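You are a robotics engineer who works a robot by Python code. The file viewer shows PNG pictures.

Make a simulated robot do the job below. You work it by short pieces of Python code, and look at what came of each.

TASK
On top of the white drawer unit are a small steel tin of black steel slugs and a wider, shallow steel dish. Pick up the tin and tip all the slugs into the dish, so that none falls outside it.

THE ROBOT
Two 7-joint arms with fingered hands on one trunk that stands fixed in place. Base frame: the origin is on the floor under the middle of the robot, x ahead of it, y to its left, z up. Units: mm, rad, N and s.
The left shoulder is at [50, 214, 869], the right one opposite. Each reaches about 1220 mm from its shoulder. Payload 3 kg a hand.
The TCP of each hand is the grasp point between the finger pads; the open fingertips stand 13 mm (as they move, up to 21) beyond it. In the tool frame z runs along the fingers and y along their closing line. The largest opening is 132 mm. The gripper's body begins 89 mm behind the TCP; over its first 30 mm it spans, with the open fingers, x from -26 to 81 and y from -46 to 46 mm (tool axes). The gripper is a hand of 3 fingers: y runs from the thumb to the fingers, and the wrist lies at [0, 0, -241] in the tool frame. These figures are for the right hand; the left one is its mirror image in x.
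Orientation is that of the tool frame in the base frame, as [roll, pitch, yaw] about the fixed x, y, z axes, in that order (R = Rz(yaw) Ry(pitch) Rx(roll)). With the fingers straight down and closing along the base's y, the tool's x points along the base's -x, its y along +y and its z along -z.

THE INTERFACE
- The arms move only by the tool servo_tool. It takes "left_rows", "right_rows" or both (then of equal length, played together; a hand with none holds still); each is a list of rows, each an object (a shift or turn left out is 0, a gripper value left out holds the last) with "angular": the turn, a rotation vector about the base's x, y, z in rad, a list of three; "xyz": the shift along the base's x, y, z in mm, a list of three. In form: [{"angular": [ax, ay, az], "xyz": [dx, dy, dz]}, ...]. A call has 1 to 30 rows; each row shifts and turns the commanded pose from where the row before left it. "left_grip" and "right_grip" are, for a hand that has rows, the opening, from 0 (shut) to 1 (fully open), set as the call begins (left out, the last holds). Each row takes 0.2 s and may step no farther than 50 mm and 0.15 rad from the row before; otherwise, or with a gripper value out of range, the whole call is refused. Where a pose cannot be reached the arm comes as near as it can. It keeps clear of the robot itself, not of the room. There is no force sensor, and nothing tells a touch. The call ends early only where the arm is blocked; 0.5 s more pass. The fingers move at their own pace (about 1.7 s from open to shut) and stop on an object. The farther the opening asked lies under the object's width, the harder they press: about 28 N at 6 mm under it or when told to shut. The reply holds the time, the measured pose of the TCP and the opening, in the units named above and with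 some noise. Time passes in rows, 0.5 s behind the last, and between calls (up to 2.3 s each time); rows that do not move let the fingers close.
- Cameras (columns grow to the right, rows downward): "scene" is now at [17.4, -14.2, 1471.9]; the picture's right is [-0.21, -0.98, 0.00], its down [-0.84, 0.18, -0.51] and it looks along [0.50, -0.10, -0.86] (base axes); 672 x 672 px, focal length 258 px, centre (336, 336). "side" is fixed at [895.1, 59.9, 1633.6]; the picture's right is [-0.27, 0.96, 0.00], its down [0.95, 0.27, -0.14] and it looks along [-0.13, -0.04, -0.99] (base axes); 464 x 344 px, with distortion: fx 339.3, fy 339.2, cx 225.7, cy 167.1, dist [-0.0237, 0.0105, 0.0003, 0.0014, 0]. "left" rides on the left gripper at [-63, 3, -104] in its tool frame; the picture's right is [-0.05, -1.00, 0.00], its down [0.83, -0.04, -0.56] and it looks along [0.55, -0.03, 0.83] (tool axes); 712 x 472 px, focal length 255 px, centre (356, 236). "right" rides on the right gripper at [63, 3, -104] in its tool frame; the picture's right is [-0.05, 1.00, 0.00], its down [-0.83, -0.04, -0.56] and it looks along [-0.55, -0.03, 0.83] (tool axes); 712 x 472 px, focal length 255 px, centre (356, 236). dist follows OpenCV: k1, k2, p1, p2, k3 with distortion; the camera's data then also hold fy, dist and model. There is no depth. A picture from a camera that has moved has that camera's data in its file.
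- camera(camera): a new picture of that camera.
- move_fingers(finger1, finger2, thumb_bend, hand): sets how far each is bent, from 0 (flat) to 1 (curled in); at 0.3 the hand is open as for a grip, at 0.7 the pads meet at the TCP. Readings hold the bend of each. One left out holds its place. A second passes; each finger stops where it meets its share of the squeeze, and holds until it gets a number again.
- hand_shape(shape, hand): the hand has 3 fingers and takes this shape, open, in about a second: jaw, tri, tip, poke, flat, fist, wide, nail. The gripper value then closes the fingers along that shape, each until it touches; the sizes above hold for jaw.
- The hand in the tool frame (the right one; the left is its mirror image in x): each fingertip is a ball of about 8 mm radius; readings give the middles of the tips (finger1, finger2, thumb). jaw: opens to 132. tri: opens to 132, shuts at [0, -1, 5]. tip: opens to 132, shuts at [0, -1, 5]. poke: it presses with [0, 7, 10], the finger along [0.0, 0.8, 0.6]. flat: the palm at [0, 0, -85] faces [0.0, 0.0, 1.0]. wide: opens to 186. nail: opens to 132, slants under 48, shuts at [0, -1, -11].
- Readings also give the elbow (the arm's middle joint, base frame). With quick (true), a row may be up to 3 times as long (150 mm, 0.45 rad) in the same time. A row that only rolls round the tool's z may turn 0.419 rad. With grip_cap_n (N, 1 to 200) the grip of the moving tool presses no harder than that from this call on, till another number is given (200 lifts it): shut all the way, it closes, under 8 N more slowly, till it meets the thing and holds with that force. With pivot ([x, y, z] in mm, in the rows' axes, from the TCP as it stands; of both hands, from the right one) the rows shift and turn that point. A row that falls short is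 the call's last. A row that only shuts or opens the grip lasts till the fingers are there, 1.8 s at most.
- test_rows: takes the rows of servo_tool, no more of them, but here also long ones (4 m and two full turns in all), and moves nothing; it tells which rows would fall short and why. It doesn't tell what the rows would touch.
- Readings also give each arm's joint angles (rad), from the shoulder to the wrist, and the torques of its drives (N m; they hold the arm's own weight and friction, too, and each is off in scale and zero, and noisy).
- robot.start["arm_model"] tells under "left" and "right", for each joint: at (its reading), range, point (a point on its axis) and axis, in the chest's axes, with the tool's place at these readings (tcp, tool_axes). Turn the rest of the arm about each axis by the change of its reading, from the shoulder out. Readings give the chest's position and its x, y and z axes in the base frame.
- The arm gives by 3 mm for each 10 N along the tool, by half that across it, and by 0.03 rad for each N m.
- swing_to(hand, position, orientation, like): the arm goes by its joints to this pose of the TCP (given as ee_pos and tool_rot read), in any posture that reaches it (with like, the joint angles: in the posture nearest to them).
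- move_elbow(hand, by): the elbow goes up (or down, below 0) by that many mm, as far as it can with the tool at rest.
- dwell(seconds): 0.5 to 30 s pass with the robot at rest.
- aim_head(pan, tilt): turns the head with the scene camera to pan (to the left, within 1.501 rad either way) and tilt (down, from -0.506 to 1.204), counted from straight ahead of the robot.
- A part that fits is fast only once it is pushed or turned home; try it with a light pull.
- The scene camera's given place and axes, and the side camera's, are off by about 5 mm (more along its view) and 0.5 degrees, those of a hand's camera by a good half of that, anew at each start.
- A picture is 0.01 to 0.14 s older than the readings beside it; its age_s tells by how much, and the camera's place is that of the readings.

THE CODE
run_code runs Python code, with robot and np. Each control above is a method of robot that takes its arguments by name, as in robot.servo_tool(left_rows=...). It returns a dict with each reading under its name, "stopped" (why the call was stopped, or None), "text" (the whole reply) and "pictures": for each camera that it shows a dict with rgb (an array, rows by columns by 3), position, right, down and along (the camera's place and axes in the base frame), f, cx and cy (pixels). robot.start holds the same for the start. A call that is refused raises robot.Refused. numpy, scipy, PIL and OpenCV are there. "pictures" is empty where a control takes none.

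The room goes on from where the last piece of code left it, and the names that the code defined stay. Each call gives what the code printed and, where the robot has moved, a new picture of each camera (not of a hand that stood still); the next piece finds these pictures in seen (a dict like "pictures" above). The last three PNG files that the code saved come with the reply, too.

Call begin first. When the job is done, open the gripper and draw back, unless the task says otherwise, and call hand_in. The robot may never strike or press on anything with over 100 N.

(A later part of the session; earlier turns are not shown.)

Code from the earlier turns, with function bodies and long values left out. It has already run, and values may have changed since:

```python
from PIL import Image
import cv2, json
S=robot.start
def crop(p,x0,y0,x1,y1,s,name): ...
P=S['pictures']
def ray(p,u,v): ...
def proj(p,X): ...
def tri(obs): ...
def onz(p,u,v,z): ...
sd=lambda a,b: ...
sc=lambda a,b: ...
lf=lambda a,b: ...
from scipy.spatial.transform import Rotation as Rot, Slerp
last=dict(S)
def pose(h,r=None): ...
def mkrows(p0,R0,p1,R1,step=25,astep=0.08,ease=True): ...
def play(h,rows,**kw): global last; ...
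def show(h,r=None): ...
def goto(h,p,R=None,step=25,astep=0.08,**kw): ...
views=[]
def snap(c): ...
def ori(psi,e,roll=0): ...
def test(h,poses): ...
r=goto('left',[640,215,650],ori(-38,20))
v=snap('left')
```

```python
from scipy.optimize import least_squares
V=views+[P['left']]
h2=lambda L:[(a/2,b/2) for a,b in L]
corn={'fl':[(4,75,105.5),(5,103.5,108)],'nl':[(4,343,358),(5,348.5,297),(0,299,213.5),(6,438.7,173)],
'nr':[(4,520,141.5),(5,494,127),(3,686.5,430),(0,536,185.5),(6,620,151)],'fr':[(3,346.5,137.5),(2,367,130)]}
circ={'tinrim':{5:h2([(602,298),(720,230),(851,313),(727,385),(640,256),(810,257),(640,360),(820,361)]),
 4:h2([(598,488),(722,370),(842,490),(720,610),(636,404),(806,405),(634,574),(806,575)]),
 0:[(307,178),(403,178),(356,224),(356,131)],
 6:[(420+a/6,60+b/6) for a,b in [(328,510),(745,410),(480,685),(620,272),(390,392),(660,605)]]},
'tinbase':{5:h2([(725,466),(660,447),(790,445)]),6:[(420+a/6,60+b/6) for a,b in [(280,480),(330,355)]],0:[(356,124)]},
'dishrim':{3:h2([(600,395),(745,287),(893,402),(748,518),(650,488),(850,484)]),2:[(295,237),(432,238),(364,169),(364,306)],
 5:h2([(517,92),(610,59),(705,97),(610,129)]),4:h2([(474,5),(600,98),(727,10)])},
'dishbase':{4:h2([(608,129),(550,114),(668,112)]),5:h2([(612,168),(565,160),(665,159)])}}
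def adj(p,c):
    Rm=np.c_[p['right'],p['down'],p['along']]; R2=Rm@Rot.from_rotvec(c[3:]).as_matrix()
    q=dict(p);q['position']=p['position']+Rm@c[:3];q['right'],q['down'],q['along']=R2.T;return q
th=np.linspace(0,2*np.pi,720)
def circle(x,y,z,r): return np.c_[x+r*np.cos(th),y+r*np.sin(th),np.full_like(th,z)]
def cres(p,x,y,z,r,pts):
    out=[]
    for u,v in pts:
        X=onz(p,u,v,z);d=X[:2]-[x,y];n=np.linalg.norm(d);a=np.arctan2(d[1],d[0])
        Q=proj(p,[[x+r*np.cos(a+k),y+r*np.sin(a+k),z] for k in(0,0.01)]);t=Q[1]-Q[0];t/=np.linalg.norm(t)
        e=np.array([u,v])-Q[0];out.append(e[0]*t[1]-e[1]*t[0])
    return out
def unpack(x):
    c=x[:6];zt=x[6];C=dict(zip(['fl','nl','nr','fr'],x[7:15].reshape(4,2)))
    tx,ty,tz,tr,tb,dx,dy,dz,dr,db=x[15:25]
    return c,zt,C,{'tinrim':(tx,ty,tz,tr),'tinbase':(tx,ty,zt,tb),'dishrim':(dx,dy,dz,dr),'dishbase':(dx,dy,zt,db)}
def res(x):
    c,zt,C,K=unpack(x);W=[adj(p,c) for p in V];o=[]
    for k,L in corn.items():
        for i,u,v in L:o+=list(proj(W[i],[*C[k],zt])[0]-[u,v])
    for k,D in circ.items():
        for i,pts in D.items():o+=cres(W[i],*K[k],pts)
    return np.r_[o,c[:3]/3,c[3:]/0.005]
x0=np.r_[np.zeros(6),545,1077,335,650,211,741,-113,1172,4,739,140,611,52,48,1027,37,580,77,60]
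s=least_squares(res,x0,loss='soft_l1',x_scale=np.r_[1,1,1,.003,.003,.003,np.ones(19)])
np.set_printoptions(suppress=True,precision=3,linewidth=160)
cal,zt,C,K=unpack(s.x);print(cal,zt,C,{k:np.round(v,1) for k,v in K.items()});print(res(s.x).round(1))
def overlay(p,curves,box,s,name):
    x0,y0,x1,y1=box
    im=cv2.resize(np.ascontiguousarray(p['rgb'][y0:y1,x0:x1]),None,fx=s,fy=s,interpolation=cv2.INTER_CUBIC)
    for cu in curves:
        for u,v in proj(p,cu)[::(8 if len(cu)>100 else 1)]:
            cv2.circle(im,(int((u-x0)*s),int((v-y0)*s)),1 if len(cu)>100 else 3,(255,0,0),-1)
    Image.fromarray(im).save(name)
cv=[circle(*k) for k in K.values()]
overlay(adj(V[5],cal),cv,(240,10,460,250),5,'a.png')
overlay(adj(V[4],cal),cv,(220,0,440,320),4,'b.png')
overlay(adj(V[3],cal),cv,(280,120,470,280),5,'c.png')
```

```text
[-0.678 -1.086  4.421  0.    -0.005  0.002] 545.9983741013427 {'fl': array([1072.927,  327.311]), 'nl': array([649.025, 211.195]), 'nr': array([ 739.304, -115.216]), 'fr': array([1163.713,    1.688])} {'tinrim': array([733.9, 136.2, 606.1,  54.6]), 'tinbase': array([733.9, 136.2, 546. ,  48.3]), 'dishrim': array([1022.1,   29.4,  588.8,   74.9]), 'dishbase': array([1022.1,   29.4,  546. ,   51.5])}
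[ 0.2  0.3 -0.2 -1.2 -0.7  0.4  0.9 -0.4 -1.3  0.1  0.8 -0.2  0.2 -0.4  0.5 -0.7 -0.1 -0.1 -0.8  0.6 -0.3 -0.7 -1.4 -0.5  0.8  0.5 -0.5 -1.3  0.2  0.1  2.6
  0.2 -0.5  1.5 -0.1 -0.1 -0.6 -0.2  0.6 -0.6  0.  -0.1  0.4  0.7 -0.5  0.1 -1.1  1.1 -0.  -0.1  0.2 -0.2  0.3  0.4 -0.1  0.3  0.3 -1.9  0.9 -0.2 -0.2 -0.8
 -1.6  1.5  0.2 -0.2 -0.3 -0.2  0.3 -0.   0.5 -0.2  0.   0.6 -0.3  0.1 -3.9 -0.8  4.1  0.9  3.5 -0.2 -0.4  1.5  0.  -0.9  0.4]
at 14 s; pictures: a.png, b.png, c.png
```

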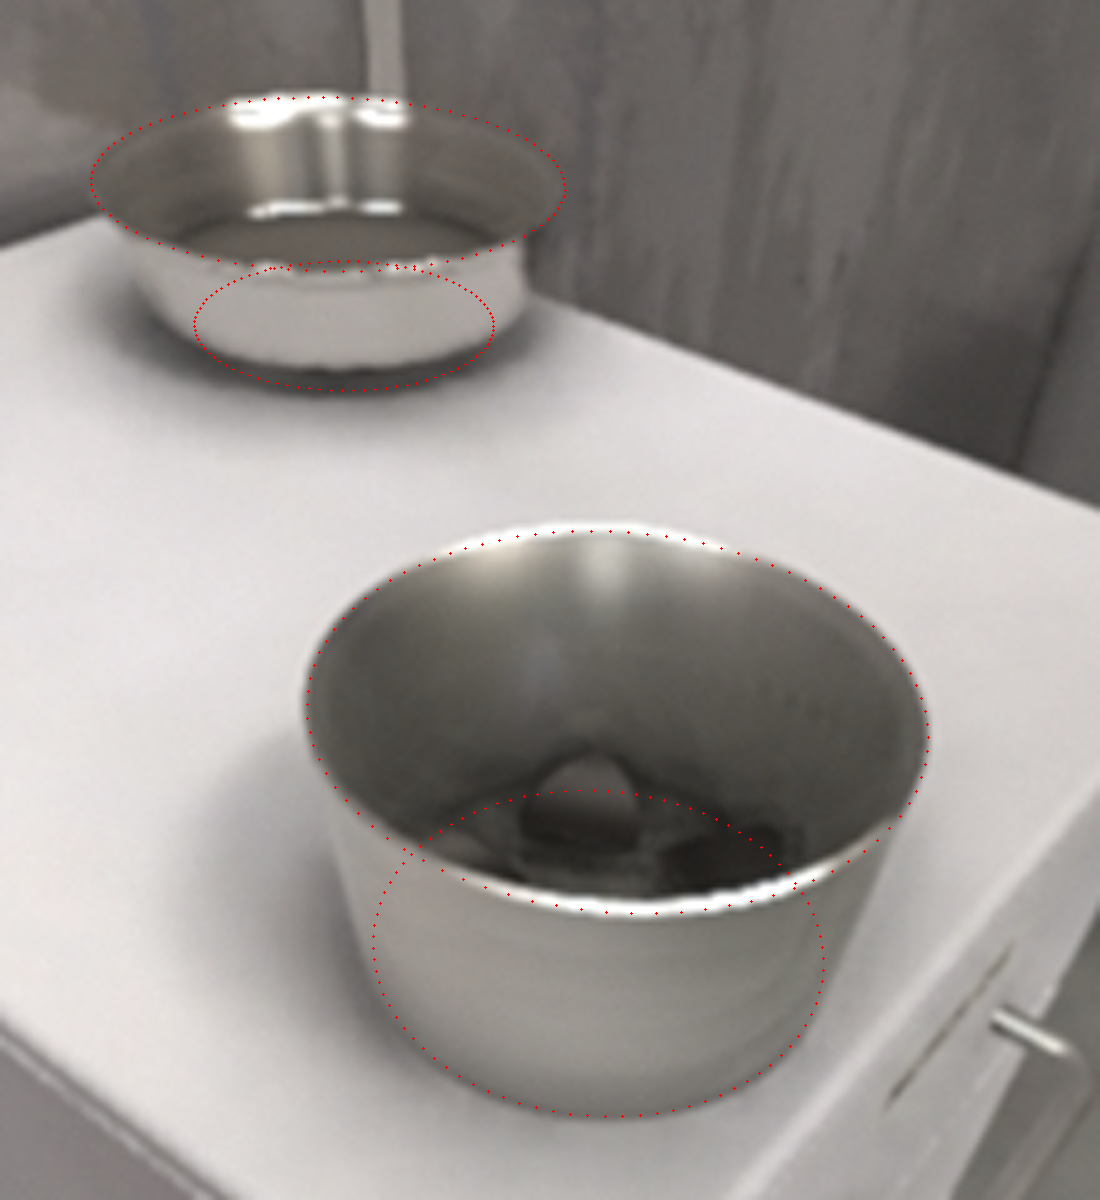

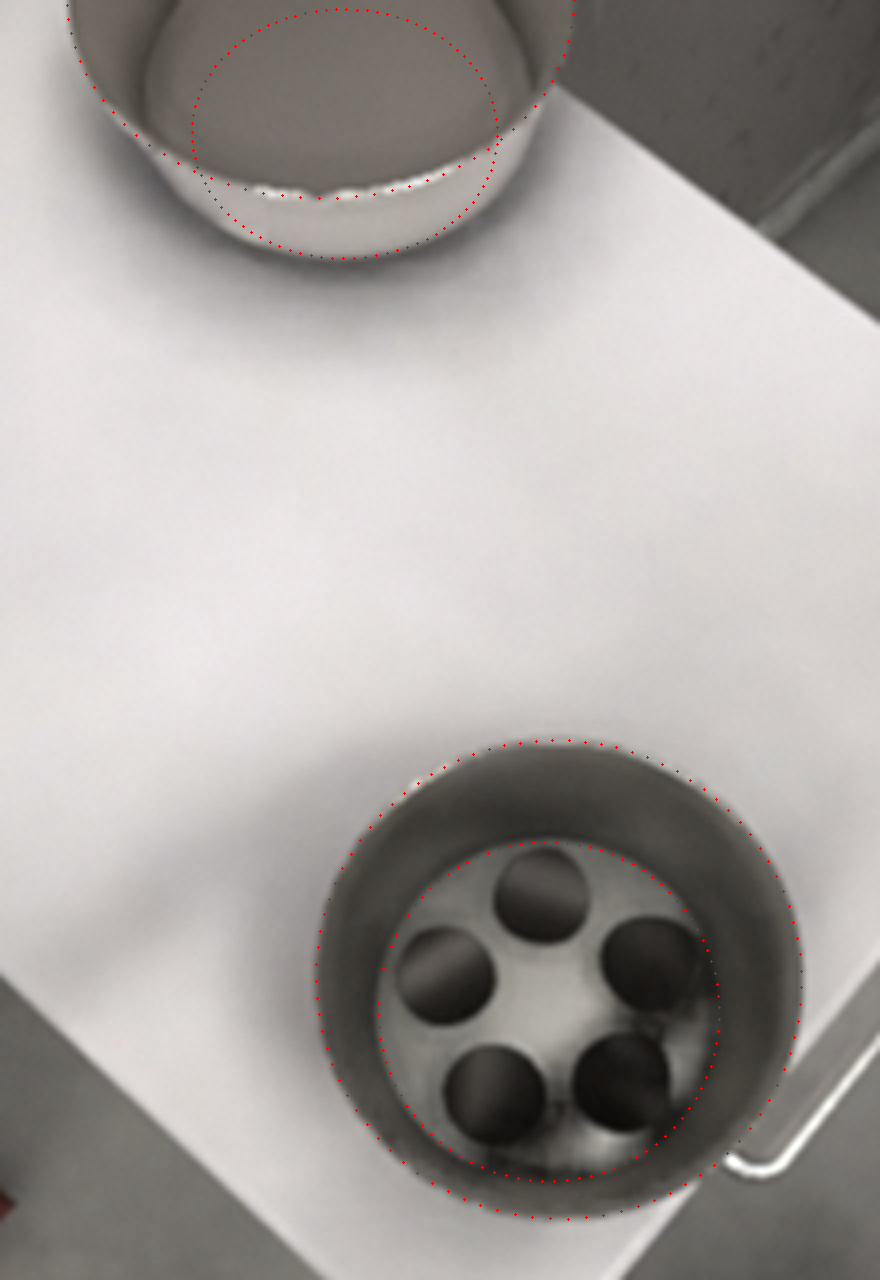

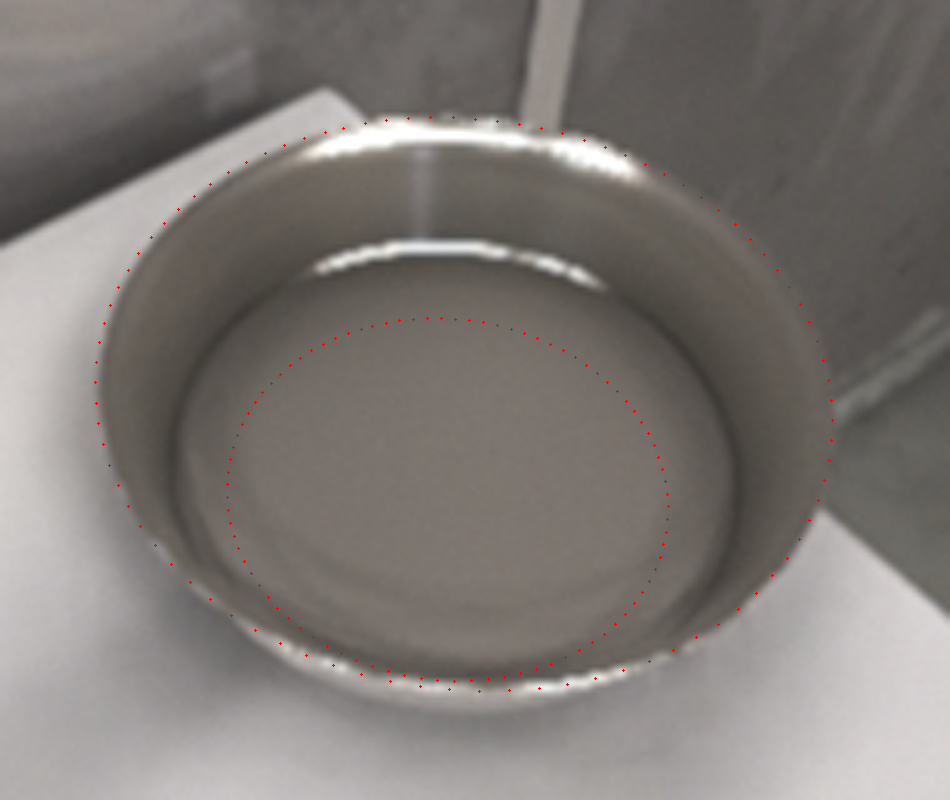

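```python
import time
r=play('left',[{}],left_grip=0.78); show('left'); print(r['left_fingertips'],r['left_bend'])
vf=snap('left'); Image.fromarray(vf['rgb']).resize((1424,944),Image.BICUBIC).save('a.png')
vs=snap('side'); crop(vs,260,80,380,200,8,'b.png')
# dish floor
fl={3:[(280+a/5,120+b/5) for a,b in [(175,450),(738,480),(430,245),(260,308),(660,338)]],2:[(311,238),(415,238),(363,186),(363,291)],5:[(240+345/5,10+207/5)]}
f=least_squares(lambda x:np.concatenate([cres(adj(V[i],cal),*K['dishrim'][:2],x[0],x[1],p) for i,p in fl.items()]),[555,60]);print(f.x,f.fun)
TIN=np.array([733.9,136.2,546.0]);DISH=np.array([1022.1,29.4,589.0])
def pourpose(theta,A,delta,e,s,zl,c=-3,hg=32):
    # tin frame: x = pour axis, lip toward -y
    Rg=ori(delta,e); pg=np.array([0,0,hg])-c*np.array([np.cos(np.radians(delta)),np.sin(np.radians(delta)),0])
    Rt=Rot.from_euler('z',A,degrees=True)*Rot.from_euler('x',theta,degrees=True)
    d=Rot.from_euler('z',A,degrees=True).apply([0,-1,0])
    L=np.r_[DISH[:2]+s*d[:2],zl]
    o=L-Rt.apply([0,-54.6,60])
    return o+Rt.apply(pg),Rt*Rg
for A,dl in [(0,-50),(-10,-45),(10,-50),(20,-55)]:
    ps=[([740,136,700],ori(-40,20))]+[pourpose(t,A,dl,20,-30,z) for t,z in [(0,670),(30,655),(60,628),(90,600),(105,590),(120,585),(135,585),(145,585)]]
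    print(A,dl,test('left',ps))
```

```text
t 15.1 left [641.2, 216.1, 651.0] [-3.134, 1.218, 2.491] w 102.2 
 q [0.742, 0.398, -0.501, 0.532, -0.506, -0.555, 1.696] 
 tq [1.44, -12.38, 5.35, 0.97, 0.46, -0.87, -0.11] elbow [449.6, 325.5, 994.8]
[[-11.2, 58.0, 6.0], [12.3, 57.5, 5.7], [-0.5, -60.2, 5.2]] [0.39, 0.39, 0.39]
[559.146  62.977] [ 0.703 -1.034 -0.539  1.187  0.882  1.067 -0.931 -1.434  0.259 -0.271]
0 -50 left hand would fall short: row 2, 3, 4, 5, 6, 7, 8, 9 (row 2: joint 2 at its end (1 is at the shoulder); short by 43.0 mm and 0.017 rad; no clear posture reaches the last pose from here)
left fingertips at the last pose, as now bent (base frame): [[1075.0, 3.0, 648.0], [1069.0, 11.0, 670.0], [981.0, 68.0, 616.0]]
-10 -45 left hand would fall short: row 2, 3, 4, 5, 6, 7, 8, 9 (row 2: joint 2 at its end (1 is at the shoulder); short by 69.0 mm and 0.052 rad; no clear posture reaches the last pose from here; it does with the tool turned by [-0.157, 0.122, -0.489] rad about the base axes)
left fingertips at the last pose, as now bent (base frame): [[1066.0, -9.0, 650.0], [1062.0, 0.0, 672.0], [992.0, 77.0, 614.0]]
10 -50 left hand would fall short: row 4, 5, 6, 7, 8, 9 (row 4: joint 7 at its end (1 is at the shoulder); short by 10.0 mm and 0.506 rad; no clear posture reaches the last pose from here)
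left fingertips at the last pose, as now bent (base frame): [[1078.0, 13.0, 648.0], [1072.0, 19.0, 670.0], [975.0, 60.0, 616.0]]
20 -55 left hand would fall short: row 4, 5, 6, 7, 8, 9 (row 4: joint 7 at its end (1 is at the shoulder); short by 11.0 mm and 0.524 rad; no clear posture reaches the last pose from here)
left fingertips at the last pose, as now bent (base frame): [[1081.0, 27.0, 645.0], [1074.0, 33.0, 667.0], [967.0, 47.0, 618.0]]
at 15 s; pictures: scene, left, side, a.png, b.png
```

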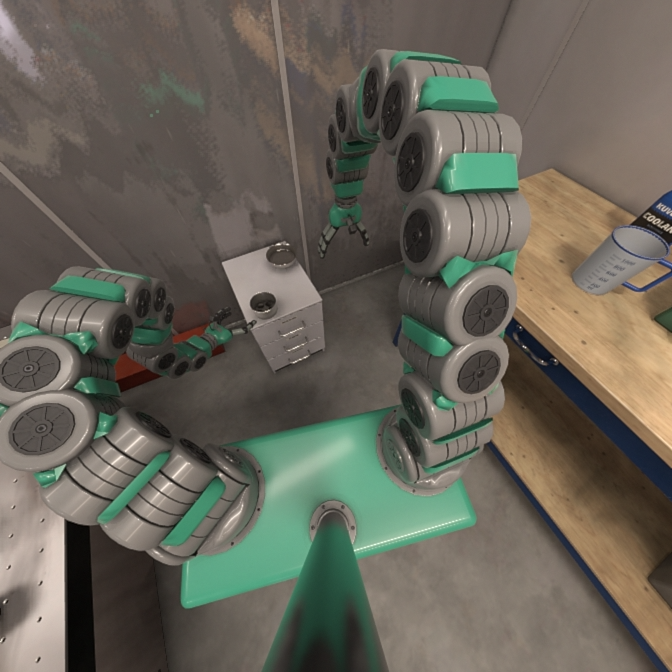

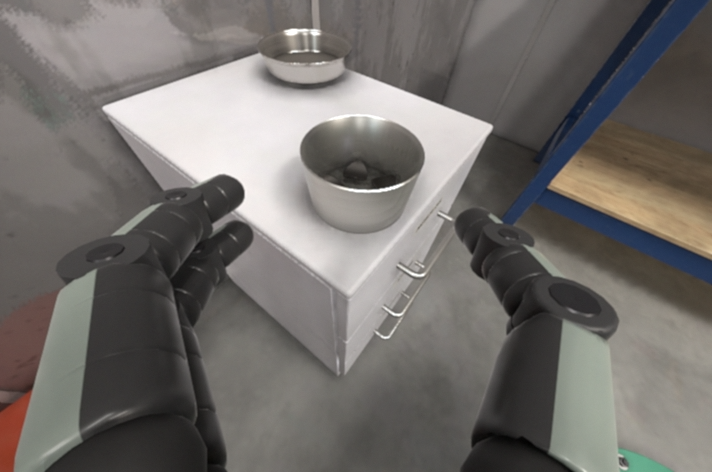

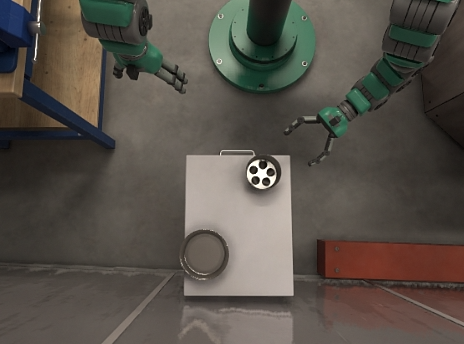

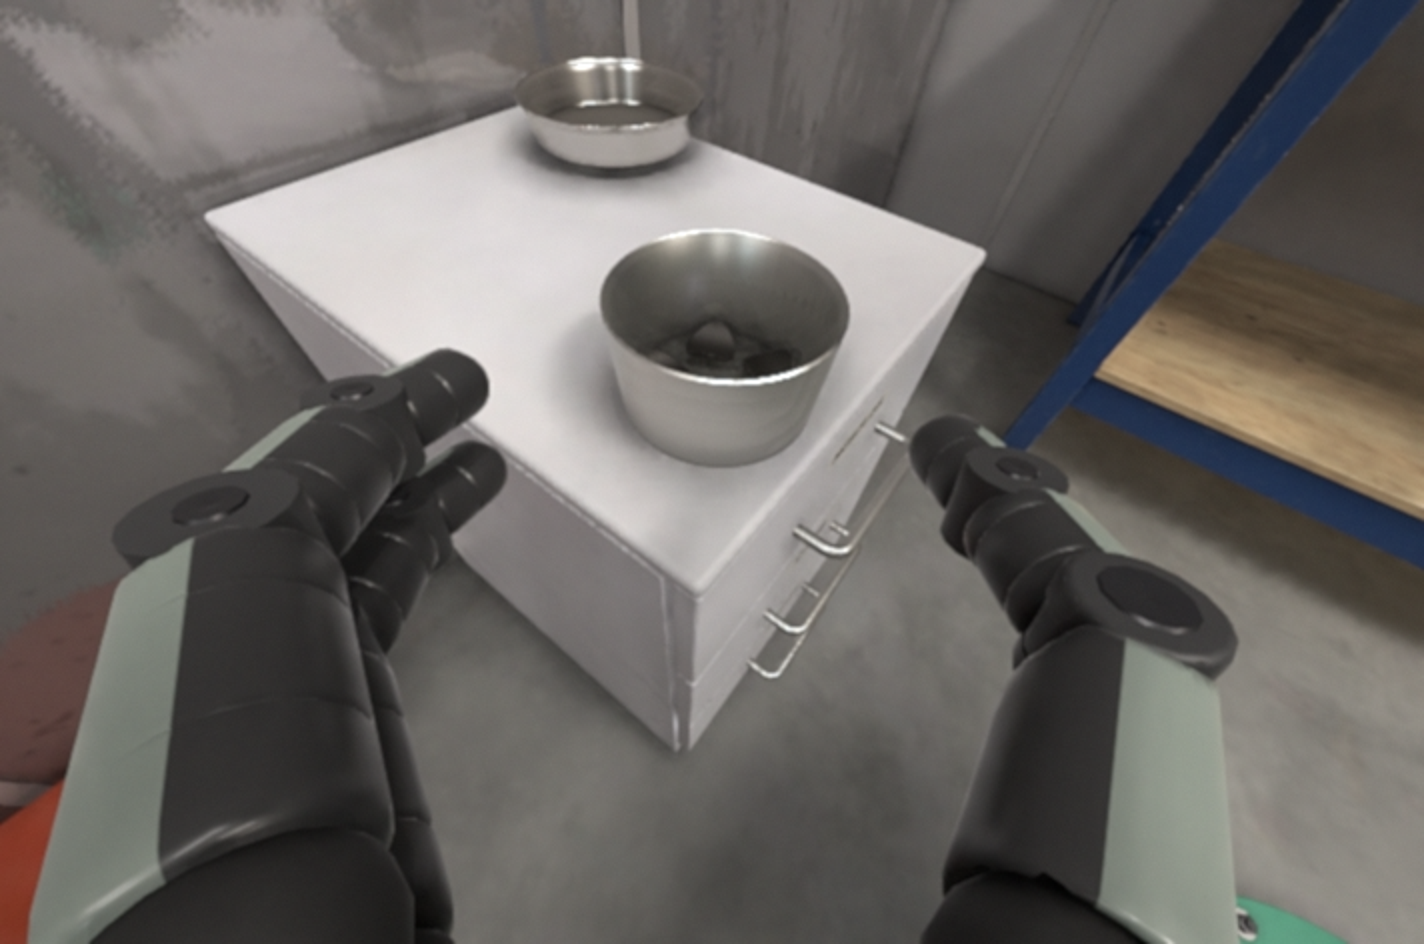

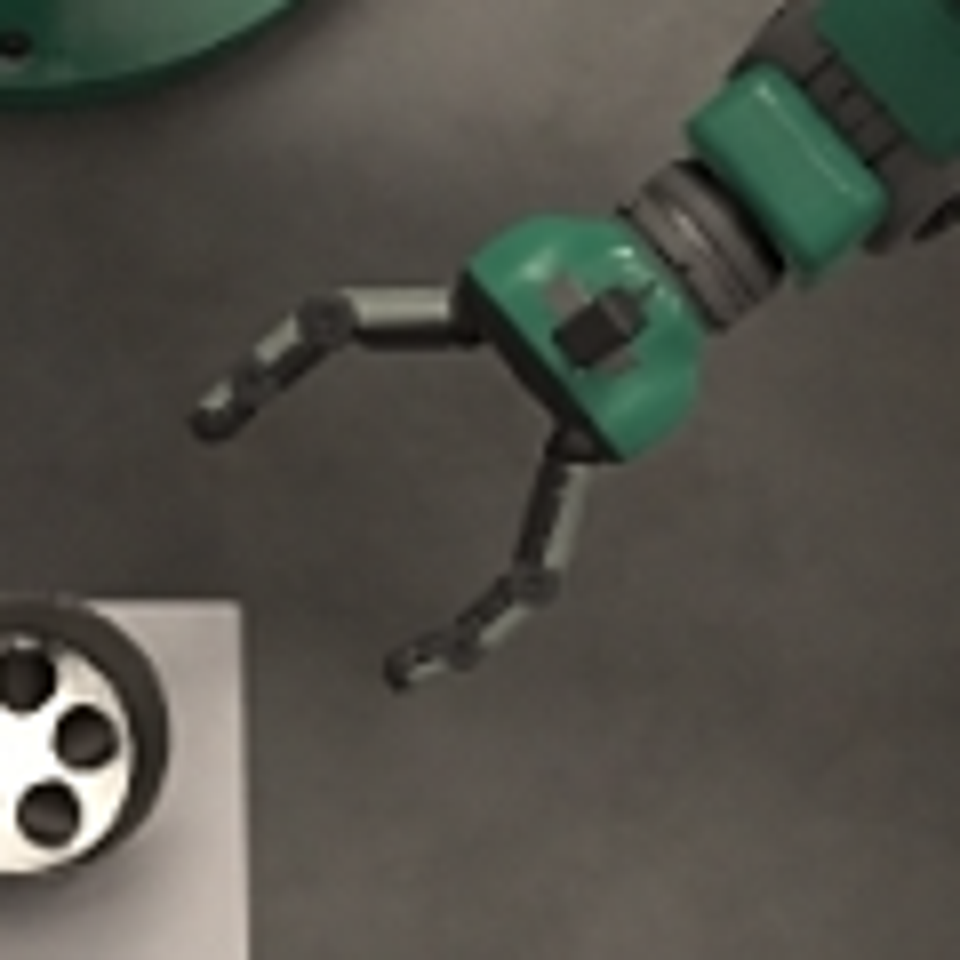

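```python
def rx(a):c,s=np.cos(a),np.sin(a);return np.array([[1,0,0],[0,c,-s],[0,s,c]])
def ry(a):c,s=np.cos(a),np.sin(a);return np.array([[c,0,s],[0,1,0],[-s,0,c]])
def rz(a):c,s=np.cos(a),np.sin(a);return np.array([[c,-s,0],[s,c,0],[0,0,1]])
PAR=np.array([85,75.8,75.8,70,70,70,241.,0])
def fk(q,h='left',par=None,pts=False):
    a0,L,L5,b0,b1,b2,T,off=PAR if par is None else par
    m=1 if h=='left' else -1
    p=np.array([50,213.8*m,868.]);R=rz(q[0]*m);Ps=[p]
    def adv(l):
        nonlocal p
        p=p+R[:,2]*l;Ps.append(p)
    adv(a0)
    for i in range(3):R=R@ry(q[1]);adv(L)
    for i in range(2):R=R@rx(-q[2]*m);adv(L)
    for i in range(4):R=R@ry(q[3]);adv(L if i<3 else L5)
    R=R@rz(-q[4]*m);adv(b0)
    R=R@ry(q[5]);adv(b1);R=R@ry(q[5]);adv(b2);R=R@ry(q[5]);adv(T)
    R=R@rz(-q[6]*m)@rz(m*(np.pi/2+off))@(rz(np.pi) if h=='right' else np.eye(3))
    return (p,R,np.array(Ps)) if pts else (p,R)
data=[('left',S['left_joint angles'],S['left_ee_pos'],S['left_tool_rot']),('right',S['right_joint angles'],S['right_ee_pos'],S['right_tool_rot']),
('left',[0.014,0.386,-0.084,0.176,0.07,0.426,1.78],[780.0,140.3,780.4],[3.14,-0.002,-3.049]),
('left',[0.031,0.529,-0.141,0.038,-0.079,0.237,1.689],[1011.7,43.9,748.0],[-3.138,0.695,2.97]),
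('left',[0.92,0.576,-0.616,0.14,-0.291,-0.056,1.665],[931.3,90.7,692.0],[3.126,1.132,2.693]),
('left',[0.424,0.279,-0.492,0.478,-0.682,-0.316,2.349],[727.1,149.2,717.3],[-3.139,0.793,2.529]),
('left',[0.738,0.398,-0.499,0.532,-0.504,-0.555,1.693],[641.0,215.8,650.9],[-3.135,1.219,2.49])]
def r2(par):
    o=[]
    for h,q,p,e in data:
        a,R=fk(q,h,par);o+=list(a-p)+list(100*Rot.from_matrix(R.T@Rot.from_euler('xyz',e).as_matrix()).as_rotvec())
    return np.r_[o,(par-PAR)*[1,1,1,.01,.01,.01,1,0]]
print(r2(PAR)[:-8].reshape(-1,6).round(1))
f=least_squares(r2,PAR);print(f.x);print(f.fun[:-8].reshape(-1,6).round(1))
```

```text
[[-1.5  0.   9.   0.1  0.3 -0.2]
 [-1.9 -0.4  6.6 -0.1 -0.4 -0.1]
 [-0.4  0.1  6.7 -0.1 -0.1 -0.3]
 [-5.   2.7  4.5  0.1  0.   0. ]
 [-6.2  5.   2.1 -0.   0.1  0.1]
 [-4.6  1.8  5.8 -0.4 -0.1 -0. ]
 [-4.7  3.9  6.8 -0.  -0.1 -0.3]]
[ 85.923  75.665  75.8    68.162  70.373  79.488 240.961  -0.001]
[[ 0.9  0.7  1.   0.1  0.3 -0.1]
 [-0.5 -0.2 -1.4 -0.1 -0.4 -0.2]
 [ 1.1 -0.1 -1.1 -0.1 -0.1 -0.2]
 [ 0.   1.6 -0.2  0.1  0.   0.1]
 [-0.5  1.9 -0.6 -0.   0.1  0.2]
 [-0.6 -0.1 -0.2 -0.4 -0.1  0.1]
 [ 0.1 -0.1  1.5 -0.  -0.1 -0.2]]
at 15 s; pictures: none, as the robot has not moved
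```

```python
PAR=f.x.copy()
RNG=np.array(S['arm_model']['left']['range']);MID=RNG.mean(1);HALF=(RNG[:,1]-RNG[:,0])/2
def fkj(q,h):
    a0,L,L5,b0,b1,b2,T,off=PAR
    m=1 if h=='left' else -1
    p=np.array([50,213.8*m,868.]);AX=[];PT=[];ID=[]
    AX.append(np.array([0,0,m]));PT.append(p);ID.append(0);R=rz(q[0]*m);p=p+R[:,2]*a0
    for i in range(3):AX.append(R[:,1]);PT.append(p);ID.append(1);R=R@ry(q[1]);p=p+R[:,2]*L
    for i in range(2):AX.append(-m*R[:,0]);PT.append(p);ID.append(2);R=R@rx(-q[2]*m);p=p+R[:,2]*L
    for i in range(4):AX.append(R[:,1]);PT.append(p);ID.append(3);R=R@ry(q[3]);p=p+R[:,2]*(L if i<3 else L5)
    AX.append(-m*R[:,2]);PT.append(p);ID.append(4);R=R@rz(-q[4]*m);p=p+R[:,2]*b0
    for l in(b1,b2,T):AX.append(R[:,1]);PT.append(p);ID.append(5);R=R@ry(q[5]);p=p+R[:,2]*l
    AX.append(-m*R[:,2]);PT.append(p);ID.append(6);R=R@rz(-q[6]*m+np.pi/2)
    AX=np.array(AX);PT=np.array(PT);J=np.zeros((7,6));np.add.at(J,ID,np.c_[np.cross(AX,p-PT)/300,AX])
    return p,R,J.T,PT
print([np.abs(fkj(d[1],d[0])[1]-fk(d[1],d[0])[1]).max() for d in data[:2]])
def logR(M):
    v=np.array([M[2,1]-M[1,2],M[0,2]-M[2,0],M[1,0]-M[0,1]])/2;s=np.linalg.norm(v);a=np.arctan2(s,(np.trace(M)-1)/2)
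    return v*(a/s if s>1e-9 else 1)
def ik(p,R,q,h,it=25):
    q=np.array(q,float)
    for i in range(it):
        a,Q,J,_=fkj(q,h);e=np.r_[(p-a)/300,logR(R@Q.T)]
        u=(q-MID)/HALF;Js=J*HALF
        w=1/(1+30*u**8);Ji=(w[:,None]*Js.T)@np.linalg.inv((Js*w)@Js.T+1e-4*np.eye(6))
        du=Ji@e
        if i<it-4: du=du+(np.eye(7)-Ji@Js)@(-0.15*u**3)
        du*=min(1,0.25/max(1e-9,np.abs(du).max()))
        q=np.clip(q+du*HALF,RNG[:,0],RNG[:,1])
    a,Q,J,_=fkj(q,h)
    return q,np.linalg.norm(np.r_[(p-a),300*logR(R@Q.T)])
TH=[0,20,40,60,80,95,110,125,140];ZL=[670,660,645,628,608,596,588,585,585]
def gp(h,R): return R.as_matrix()@(np.eye(3) if h=='left' else rz(np.pi))
def evalpath(h,A,dl,e,q0):
    q=q0;Q=[];E=[]
    for t,z in zip(TH,ZL):
        p,R=pourpose(t,A,dl,e,-30,z,c=-10);q,er=ik(p,gp(h,R),q,h,it=25 if t==0 else 12);Q.append(q);E.append(er)
        if er>4:return None
    Q=np.array(Q);return np.abs((Q-MID)/HALF).max(),np.abs(np.diff(Q,axis=0)).max(),Q
t0=time.time();out=[]
for h in('left','right'):
  for e in(20,35):
    for dl in(-15,-30,-45,-60,-120,-135,-150,-165):
      for psi in range(-60,61,15):
        if time.time()-t0>50:break
        for q0 in([0,.5,0,.15,0,-.2,1.6],):
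            r_=evalpath(h,psi-dl,dl,e,q0)
            if r_:out.append((round(r_[0],2),round(r_[1],2),h,e,dl,psi,r_[2]))
print(time.time()-t0)
out.sort(key=lambda x:x[0])
for o in out[:60]:print(o[:6])
```

```text
[np.float64(0.000904706094744287), np.float64(0.0009048591808629991)]
4.830640077590942
at 15 s; pictures: none, as the robot has not moved
```

```python
def best(h,p,R,seeds=None):
    Rm=gp(h,R);b=None
    for q0 in seeds or ([0,.6,0,.05,0,-.1,0],[0,.6,0,.05,1.2,.1,1.2],[0,.6,0,.05,-1.2,.1,-1.2]):
        q0=list(q0);q0[0]=-0.19 if h=='left' else -0.24
        q,er=ik(p,Rm,q0,h,it=30)
        sc_=er if er>2 else np.abs((q-MID)/HALF).max()
        if b is None or sc_<b[0]:b=(sc_,q)
    return b
t0=time.time()
dls=[-170,-160,-150,-135,-45,-30,-20,-10,0,10]
for e in(5,20):
  for th_ in(125,):
    print('left e',e,'theta',th_,'cols delta',dls)
    for dA in(-45,-30,-15,0,15,30):
        row=[]
        for dl in dls:
            A=-11+dA if dl>-90 else 169-dA
            p,R=pourpose(th_,A,dl,e,-30,590,c=-10);row.append(best('left',p,R)[0])
        print(dA,np.round(row,2))
print(time.time()-t0)
```

```text
left e 5 theta 125 cols delta [-170, -160, -150, -135, -45, -30, -20, -10, 0, 10]
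-45 [196.87 101.12  78.53   0.97   0.97  60.64 132.42 198.34 232.52 291.92]
-30 [106.04  22.63   0.94   0.91   0.91   0.94  30.33 115.5  200.61 275.91]
-15 [ 38.06   0.95   0.91   0.96   0.96   0.91   0.95  41.24 103.64 250.23]
0 [ 21.3    0.97   0.98  68.07  69.45   0.97   0.97  19.49  69.66 141.18]
15 [ 77.43  54.66 111.07 111.51 111.42  98.02  80.34  83.46  61.63 135.5 ]
30 [165.78 162.31 158.12 158.73 154.91 144.07 151.62 163.53 191.55 195.13]
left e 20 theta 125 cols delta [-170, -160, -150, -135, -45, -30, -20, -10, 0, 10]
-45 [224.12 106.67  48.04   0.94   0.94  53.51  42.44 201.73 272.3  331.87]
-30 [155.93  86.98   0.99   0.97   0.97   0.99  80.06 159.   243.31 288.12]
-15 [ 40.21  87.08  66.52  96.23  80.18  60.16  80.23  80.51 129.4  281.55]
0 [189.33 129.89 143.04 139.3  131.28 125.32 104.28  96.74 190.01 266.04]
15 [225.34 190.32 173.58 171.31 160.13 177.19 191.4  224.58 240.68 274.22]
30 [263.55 216.01 210.56 214.54 211.67 211.63 216.04 244.3  294.47 326.4 ]
5.170436382293701
at 15 s; pictures: none, as the robot has not moved
```

```python
t0=time.time()
As=list(range(-60,41,10))
for e,dl in[(5,-35),(0,-35),(5,-45),(10,-40)]:
    print('e',e,'delta',dl,'cols A',As)
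    for th_,z in[(0,670),(40,645),(70,618),(90,600),(105,592),(120,588),(135,588),(145,588)]:
        row=[]
        for A in As:
            p,R=pourpose(th_,A,dl,e,-28,z,c=-10);row.append(best('left',p,R)[0])
        print('%4d'%th_,' '.join('%6.2f'%x if x<2 else '%6d'%x for x in row))
print(time.time()-t0)
```

```text
e 5 delta -35 cols A [-60, -50, -40, -30, -20, -10, 0, 10, 20, 30, 40]
   0    362    324    284    247    211    194    133   1.00   0.92   0.89   0.89
  40    273    242    202    151    101     41   0.88   0.80   0.77   0.76   0.77
  70    206    174    133     81     37   0.89   0.83   0.80   0.80   0.83   0.91
  90    153    115     82     13   0.92   0.87   0.87   0.89   0.99     49     78
 105    100     80     14   0.93   0.90   0.90   0.96     47     71    116    173
 120     67     17   0.93   0.90   0.92   0.99     67     97    119    156    192
 135     17   0.93   0.91   0.93   0.98    100    128    143    169    197    231
 145   0.99   0.94   0.94   0.97     73    141    166    176    201    227    254
e 0 delta -35 cols A [-60, -50, -40, -30, -20, -10, 0, 10, 20, 30, 40]
   0    367    330    295    266    239    251    195     84   0.98   0.94   0.94
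  40    289    257    223    184    126     81   0.91   0.82   0.78   0.76   0.77
  70    222    191    156     99     57   0.91   0.83   0.79   0.78   0.80   0.84
  90    171    136     95     52   0.96   0.87   0.85   0.85   0.89     22     63
 105    124     84     58   0.97   0.90   0.88   0.90   0.99     51     80    130
 120     90     69   0.95   0.90   0.90   0.94     63     76     99    147    163
 135     55   0.94   0.90   0.90   0.94     66     95    117    147    181    209
 145   0.98   0.92   0.91   0.93   1.00     62    132    148    176    205    248
e 5 delta -45 cols A [-60, -50, -40, -30, -20, -10, 0, 10, 20, 30, 40]
   0    391    353    313    267    220    212    184     65   0.96   0.90   0.88
  40    287    253    215    176    138     80   0.97   0.82   0.76   0.73   0.73
  70    208    175    131    102     64     18   0.87   0.82   0.80   0.82   0.87
  90    152    117     75     56     25   1.00   0.95      8     32     52     87
 105     98     67     34     32      5     46     39     64     91    119    143
 120     53   0.98   0.93   0.94     22     60     79    116    143    167    191
 135   0.93   0.90   0.91   0.96     34    112    136    182    197    211    235
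 145   0.92   0.91   0.94     29    101    132    156    211    214    249    268
e 10 delta -40 cols A [-60, -50, -40, -30, -20, -10, 0, 10, 20, 30, 40]
   0    364    326    284    238    211    177    152   0.99   0.90   0.85   0.84
  40    264    231    192    140     99     53   0.88   0.79   0.75   0.74   0.75
  70    191    155    116     77     32   0.91   0.84   0.82   0.83   0.88     11
  90    133     96     61     21   0.95   0.92   0.94     51     42     77    116
 105     77     56     17   0.94   0.94      7     49     68    103    142    165
 120     63   0.95   0.92   0.93   0.99     50     92    117    163    182    219
 135   0.96   0.92   0.93   0.97    169    113    143    163    193    224    248
 145   0.97   0.95   0.97     62    153    175    185    201    225    251    280
22.19890546798706
at 15 s; pictures: none, as the robot has not moved
```

```python
E0,DL,CC,HG=5,-35,-6,33
def tin_in_tool(e=E0,c=CC,hg=HG,delta=DL):
    Rg=ori(delta,e); pg=np.array([0,0,hg])-c*np.array([np.cos(np.radians(delta)),np.sin(np.radians(delta)),0])
    return Rg.inv().apply(-pg),Rg.inv()     # tin base origin and axes in tool frame
TO,TR=tin_in_tool()
Afun=lambda t:np.interp(t,[0,40,70,90,105,120,135,150],[28,19,6,-7,-17,-27,-37,-46])
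def pp(t,zl,s=-27,A=None):
    A=Afun(t) if A is None else A
    Rt=Rot.from_euler('z',A,degrees=True)*Rot.from_euler('x',t,degrees=True)
    d=Rot.from_euler('z',A,degrees=True).apply([0,-1,0])
    o=np.r_[DISH[:2]+s*d[:2],zl]-Rt.apply([0,-54.6,60])
    R=Rt*TR.inv();return o-R.apply(TO),R
a_=np.linspace(0,2*np.pi,90)
TINP=np.array([[r*np.cos(a),r*np.sin(a),z] for z,r in zip(np.linspace(0,60,13),np.linspace(50,54.8,13)) for a in a_])
FP=[];FR=[]
for x,sg in[(0,-1),(12,1),(-12,1)]:
    ch=np.array([[x,sg*60,5.5],[x,sg*66,-18],[x,sg*62,-50],[x,sg*28,-92]])
    for i,rr in enumerate([9,11,12]):
        for k in np.linspace(0,1,8):FP.append(ch[i]*(1-k)+ch[i+1]*k);FR.append(rr)
for x in(-81,28):
    for y in(-46,46):
        for z in(-85,-138):FP.append([x,y,z]);FR.append(0)
for z in(-180,-241,-300):FP.append([0,0,z]);FR.append(55)
FP=np.array(FP,float);FR=np.array(FR)
prof=np.array([[75,589],[70,586],[63,559],[0,557]],float)
prof=np.concatenate([np.linspace(prof[i],prof[i+1],30) for i in range(3)])
def dd(X):
    rz_=np.c_[np.linalg.norm(X[:,:2]-DISH[:2],axis=1),X[:,2]]
    return np.minimum(np.linalg.norm(rz_[:,None]-prof[None],axis=2).min(1),X[:,2]-546)
def clear(p,R):
    return dd(p+R.apply(TO+TR.apply(TINP))).min(),(dd(p+R.apply(FP))-FR).min()
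Zf=lambda t:np.interp(t,[0,20,40,60,70,80,90,100,110,120,130,150],[672,666,652,632,622,612,603,596,591,587,585,585])
q=np.array([0,.5,0,.15,0,-.3,1.6])
for t in range(0,151,10):
    p,R=pp(t,Zf(t));q,er=ik(p,R.as_matrix(),q,'left',it=40)
    print(t,p.round(),'clear %.1f %.1f'%clear(p,R),'zdir',R.apply([0,0,1]).round(2),q.round(2),round(er,1))
def pickpose(psi,back=0,up=0):
    R=ori(psi,E0);return TIN-R.apply(TO)-back*np.array([np.cos(np.radians(psi)),np.sin(np.radians(psi)),0])+[0,0,up],R
for psi in(-5,-15,-25,-35):
    for b in(0,110):
        p,R=pickpose(psi,b);q,er=ik(p,R.as_matrix(),[0,.4,0,.5,0,-.6,1.6],'left',it=60);print(psi,b,p.round(1),q.round(2),round(er,1))
ps=[([700,160,700],ori(-15,10)),([850,110,690],ori(-10,5))]+[pp(t,Zf(t)) for t in range(0,151,10)]
print(test('left',ps))
```

```text
0 [990. 101. 645.] clear 23.0 47.8 zdir [ 0.99 -0.12 -0.09] [-0.11  0.58 -0.    0.22 -0.   -0.33  1.57] 0.0
10 [991. 105. 651.] clear 25.2 46.9 zdir [ 0.97 -0.14 -0.19] [-0.1   0.56 -0.    0.24 -0.05 -0.29  1.45] 0.0
20 [993. 109. 658.] clear 26.5 45.7 zdir [ 0.95 -0.14 -0.28] [-0.09  0.53 -0.01  0.25 -0.07 -0.25  1.31] 0.0
30 [996. 110. 661.] clear 23.6 41.4 zdir [ 0.92 -0.12 -0.36] [-0.09  0.52 -0.01  0.24 -0.05 -0.2   1.15] 0.0
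40 [1000.  110.  664.] clear 20.9 37.7 zdir [ 0.9  -0.1  -0.43] [-0.1   0.51 -0.01  0.23  0.02 -0.15  0.94] 0.0
50 [1006.  109.  664.] clear 18.0 31.5 zdir [ 0.87 -0.08 -0.49] [-0.11  0.51 -0.    0.21  0.06 -0.1   0.72] 0.0
60 [1013.  105.  663.] clear 18.1 25.0 zdir [ 0.84 -0.06 -0.54] [-0.13  0.52  0.    0.18  0.29 -0.06  0.32] 0.0
70 [1020.   99.  661.] clear 18.9 19.0 zdir [ 0.82 -0.03 -0.57] [-0.16  0.53  0.01  0.16  1.06 -0.03 -0.63] 0.0
80 [1028.   92.  658.] clear 18.2 13.7 zdir [ 0.82 -0.02 -0.58] [-0.13  0.55 -0.02  0.13  1.85 -0.04 -1.61] 0.0
90 [1034.   82.  654.] clear 17.7 9.8 zdir [ 0.82 -0.01 -0.57] [-0.12  0.57 -0.04  0.1   2.02 -0.06 -1.99] 0.0
100 [1037.   72.  651.] clear 18.7 8.1 zdir [ 0.84 -0.01 -0.55] [-0.15  0.58 -0.03  0.09  1.89 -0.06 -2.07] 0.0
110 [1039.   60.  648.] clear 21.7 8.0 zdir [ 0.86 -0.02 -0.51] [-0.2   0.58 -0.    0.1   1.43 -0.05 -1.8 ] 0.0
120 [1038.   49.  645.] clear 25.0 8.4 zdir [ 0.89 -0.05 -0.45] [-0.21  0.59 -0.    0.11  0.77 -0.07 -1.34] 0.0
130 [1034.   39.  642.] clear 27.0 10.4 zdir [ 0.92 -0.09 -0.38] [-0.2   0.59 -0.    0.12  0.34 -0.1  -1.11] 0.0
140 [1029.   30.  639.] clear 27.0 13.7 zdir [ 0.94 -0.15 -0.3 ] [-0.2   0.6  -0.    0.13  0.1  -0.15 -1.06] 0.0
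150 [1023.   23.  634.] clear 25.0 15.1 zdir [ 0.95 -0.21 -0.21] [-0.18  0.62  0.    0.13 -0.07 -0.2  -1.09] 0.0
-5 0 [739.9 135.7 579. ] [ 0.32  0.56 -0.44  0.44  0.47 -0.59  1.62] 0.0
-5 110 [630.3 145.3 579. ] [ 0.17  0.58 -0.53  0.53  0.9  -0.67  1.94] 0.0
-15 0 [739.7 134.6 579. ] [-0.39  0.56  0.4   0.44 -0.68 -0.58  1.46] 0.0
-15 110 [633.4 163.1 579. ] [-0.2   0.58  0.47  0.51 -1.1  -0.63  1.14] 0.0
-25 0 [739.3 133.7 579. ] [ 0.57  0.57 -0.34  0.42 -0.32 -0.55  1.43] 0.0
-25 110 [639.6 180.2 579. ] [ 0.05  0.57  0.37  0.48 -1.25 -0.58  1.18] 0.0
-35 0 [738.8 132.8 579. ] [ 0.39  0.56 -0.1   0.4  -0.81 -0.52  1.44] 0.0
-35 110 [648.7 195.9 579. ] [ 0.57  0.56 -0.05  0.45 -1.08 -0.54  1.27] 0.0
every row is in reach
left fingertips at the last pose, as now bent (base frame): [[1019.0, -35.0, 646.0], [1025.0, -26.0, 667.0], [1034.0, 76.0, 609.0]]
at 15 s; pictures: scene, side
```

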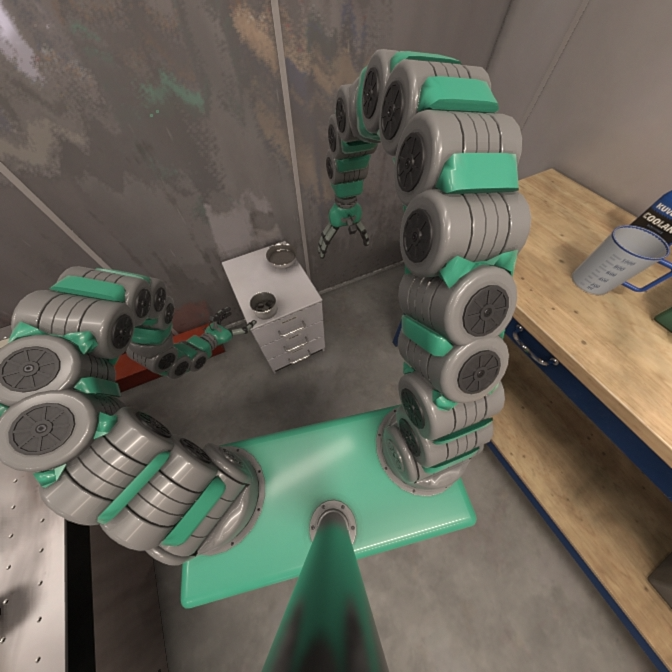

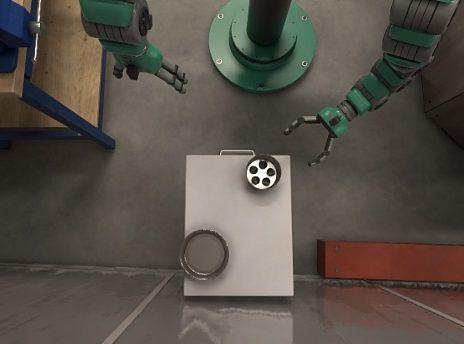

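```python
tgt=([880,-160,740],ori(52,72))
t_=test('right',[tgt]);print(t_)
if t_.startswith('every'):
    goto('right',*tgt)
goto('left',[680,170,720],ori(-20,12))
```

```text
every row is in reach
right fingertips at the last pose, as now bent (base frame): [[816.0, -122.0, 731.0], [830.0, -104.0, 739.0], [940.0, -205.0, 736.0]]
t 18.5 right [879.0, -160.2, 740.7] [-3.141, 0.311, -2.237] w 132.1 
 q [-0.253, 0.471, 0.199, 0.08, 0.218, 0.415, -2.674] 
 tq [0.67, -28.53, 0.75, -3.83, 0.39, 0.2, 0.14] elbow [591.5, -210.5, 1095.4]
t 20.2 left [678.3, 170.6, 720.3] [3.129, 1.365, 2.776] w 102.4 
 q [0.236, 0.382, -0.143, 0.618, -0.358, -0.623, 1.511] 
 tq [1.45, -14.05, 3.29, 1.22, 0.0, -0.83, -0.08] elbow [468.1, 261.7, 1023.2]
at 20 s; pictures: scene, right, left, side
```

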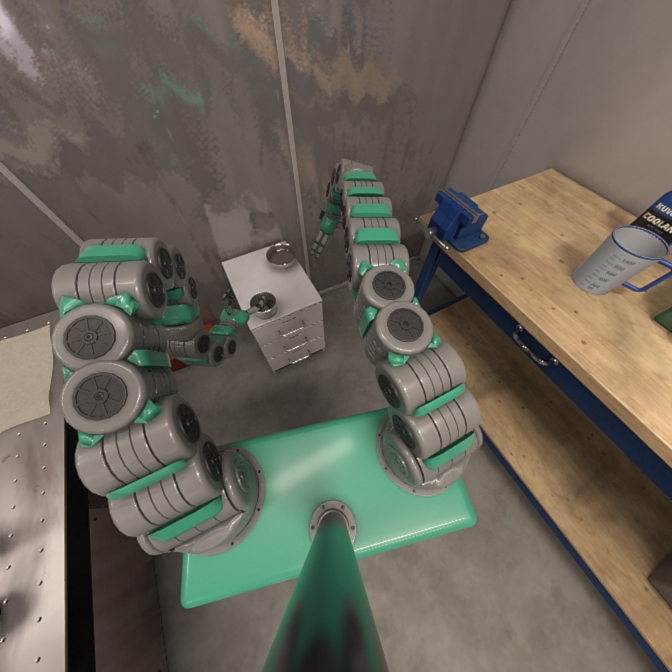

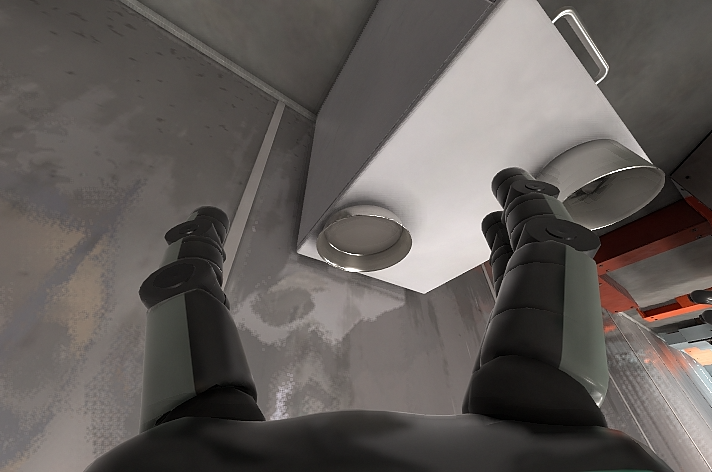

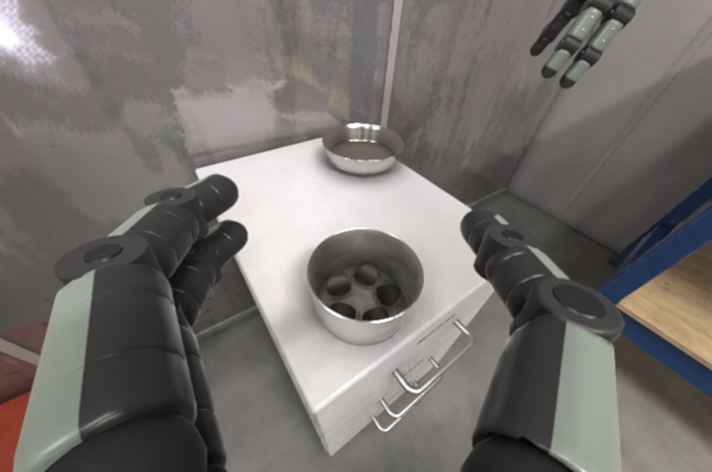

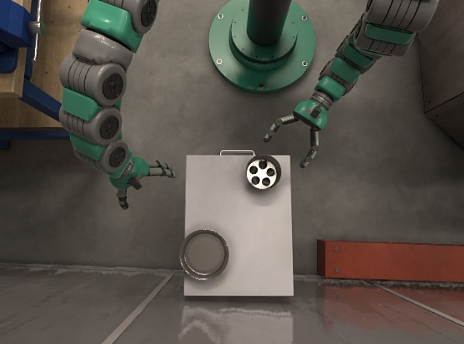

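```python
def err(h,p,R):
    a,Q=pose(h);return (a-p).round(1),(Q*R.inv()).as_rotvec().round(3)
goto('left',[850,120,720],ori(-10,8))
p,R=pp(0,Zf(0)+30);goto('left',p,R);print(err('left',p,R))
def tiltrows(t0,t1,dt,dz=0):
    ts=np.linspace(t0,t1,int(np.ceil(abs(t1-t0)/dt))+1);Ps=[pp(t,Zf(t)+dz) for t in ts]
    return [{'xyz':(b[0]-a[0]).tolist(),'angular':(b[1]*a[1].inv()).as_rotvec().tolist()} for a,b in zip(Ps,Ps[1:])]
for t in range(0,140,10):
    r=play('left',tiltrows(t,t+10,2.5,30));p,R=pp(t+10,Zf(t+10)+30)
    print(t+10,r['t'],err('left',p,R),r['left_joint angles'])
    if r['stopped'] or np.abs(err('left',p,R)[0]).max()>10:break
print(r['text'][:300])
vr=snap('right');Image.fromarray(vr['rgb'][::-1,::-1]).resize((1424,944),Image.BICUBIC).save('a.png')
```

```text
t 22.6 left [852.1, 121.7, 718.3] [3.14, 1.429, 2.961] w 102.4 
 q [-0.115, 0.431, 0.063, 0.464, -0.18, -0.478, 1.534] 
 tq [0.49, -17.05, 1.51, -0.49, 0.15, -1.05, -0.11] elbow [523.7, 192.1, 1007.1]
t 24.6 left [990.0, 99.6, 676.7] [-3.105, 1.479, 3.055] w 102.4 
 q [-0.215, 0.553, 0.068, 0.25, -0.052, -0.333, 1.611] 
 tq [0.76, -19.93, 2.14, -2.01, 0.32, -1.03, -0.13] elbow [562.1, 145.0, 909.1]
(array([ 0.3, -1.1,  1.7]), array([-0.003,  0.005, -0.001]))
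10 25.7 (array([-0.3, -0.5,  3.4]), array([-0.006, -0.003,  0.005])) [-0.216, 0.527, 0.082, 0.264, -0.105, -0.295, 1.484]
20 27.0 (array([-0.6, -1.5,  2.4]), array([-0.002, -0.004,  0.009])) [-0.222, 0.508, 0.094, 0.267, -0.145, -0.248, 1.346]
30 28.2 (array([ 0.1, -2.8,  2.9]), array([ 0.002, -0.003,  0.004])) [-0.246, 0.496, 0.112, 0.258, -0.162, -0.195, 1.196]
40 29.4 (array([ 0.7, -0.5,  3.2]), array([ 0.003, -0.003,  0.005])) [-0.3, 0.49, 0.143, 0.241, -0.161, -0.141, 1.028]
50 30.6 (array([-1.5, -1.6,  2.8]), array([ 0.003, -0.002,  0.002])) [-0.316, 0.494, 0.15, 0.216, -0.213, -0.089, 0.906]
60 31.8 (array([-0.2, -1.6,  2.5]), array([-0.006, -0.003,  0.007])) [-0.375, 0.506, 0.178, 0.183, -0.258, -0.04, 0.791]
70 33.1 (array([-0.7, -2.5,  1.8]), array([-0.003, -0.002,  0.005])) [-0.428, 0.522, 0.197, 0.15, -0.328, 0.003, 0.696]
80 34.3 (array([-1.4, -2.1,  1.6]), array([-0.003, -0.003,  0.   ])) [-0.393, 0.534, 0.162, 0.129, -0.412, 0.024, 0.599]
90 35.6 (array([-0.6, -3.3,  2.2]), array([-0.001, -0.008,  0.   ])) [-0.403, 0.546, 0.157, 0.112, -0.504, 0.033, 0.503]
100 36.9 (array([-0.2, -2.1,  2.8]), array([-0.002, -0.004, -0.002])) [-0.421, 0.56, 0.159, 0.099, -0.599, 0.031, 0.405]
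110 38.2 (array([-1.5, -1.3,  1.6]), array([-0.004, -0.001, -0.   ])) [-0.497, 0.574, 0.201, 0.089, -0.693, 0.016, 0.316]
120 39.4 (array([-1. , -1.9,  3.4]), array([ 0.001, -0.003, -0.005])) [-0.595, 0.597, 0.26, 0.075, -0.775, -0.01, 0.23]
130 40.6 (array([ 0.8, -2.7,  2.7]), array([-0.002, -0.002, -0.004])) [-0.7, 0.634, 0.323, 0.051, -0.82, -0.044, 0.168]
140 41.8 (array([ 0.5, -1.7,  3.2]), array([-0.005, -0.004,  0.   ])) [-0.745, 0.656, 0.353, 0.047, -0.576, -0.089, -0.197]
t: 41.8
left_ee_pos: [1029.7, 28.5, 671.8]
left_tool_rot: [2.079, -0.917, 0.999]
left_width: 102.4
left_shape: jaw
left_bend: [0.39, 0.39, 0.39]
left_fingertips: [[-12.1, 59.2, 6.0], [12.3, 58.9, 5.6], [0.1, -60.3, 4.4]]
left_joint angles: [-0.745, 0.656, 0.353, 0.047, -0.576, -0.089, -0.197]
left_j
at 42 s; pictures: scene, left, side, a.png
```

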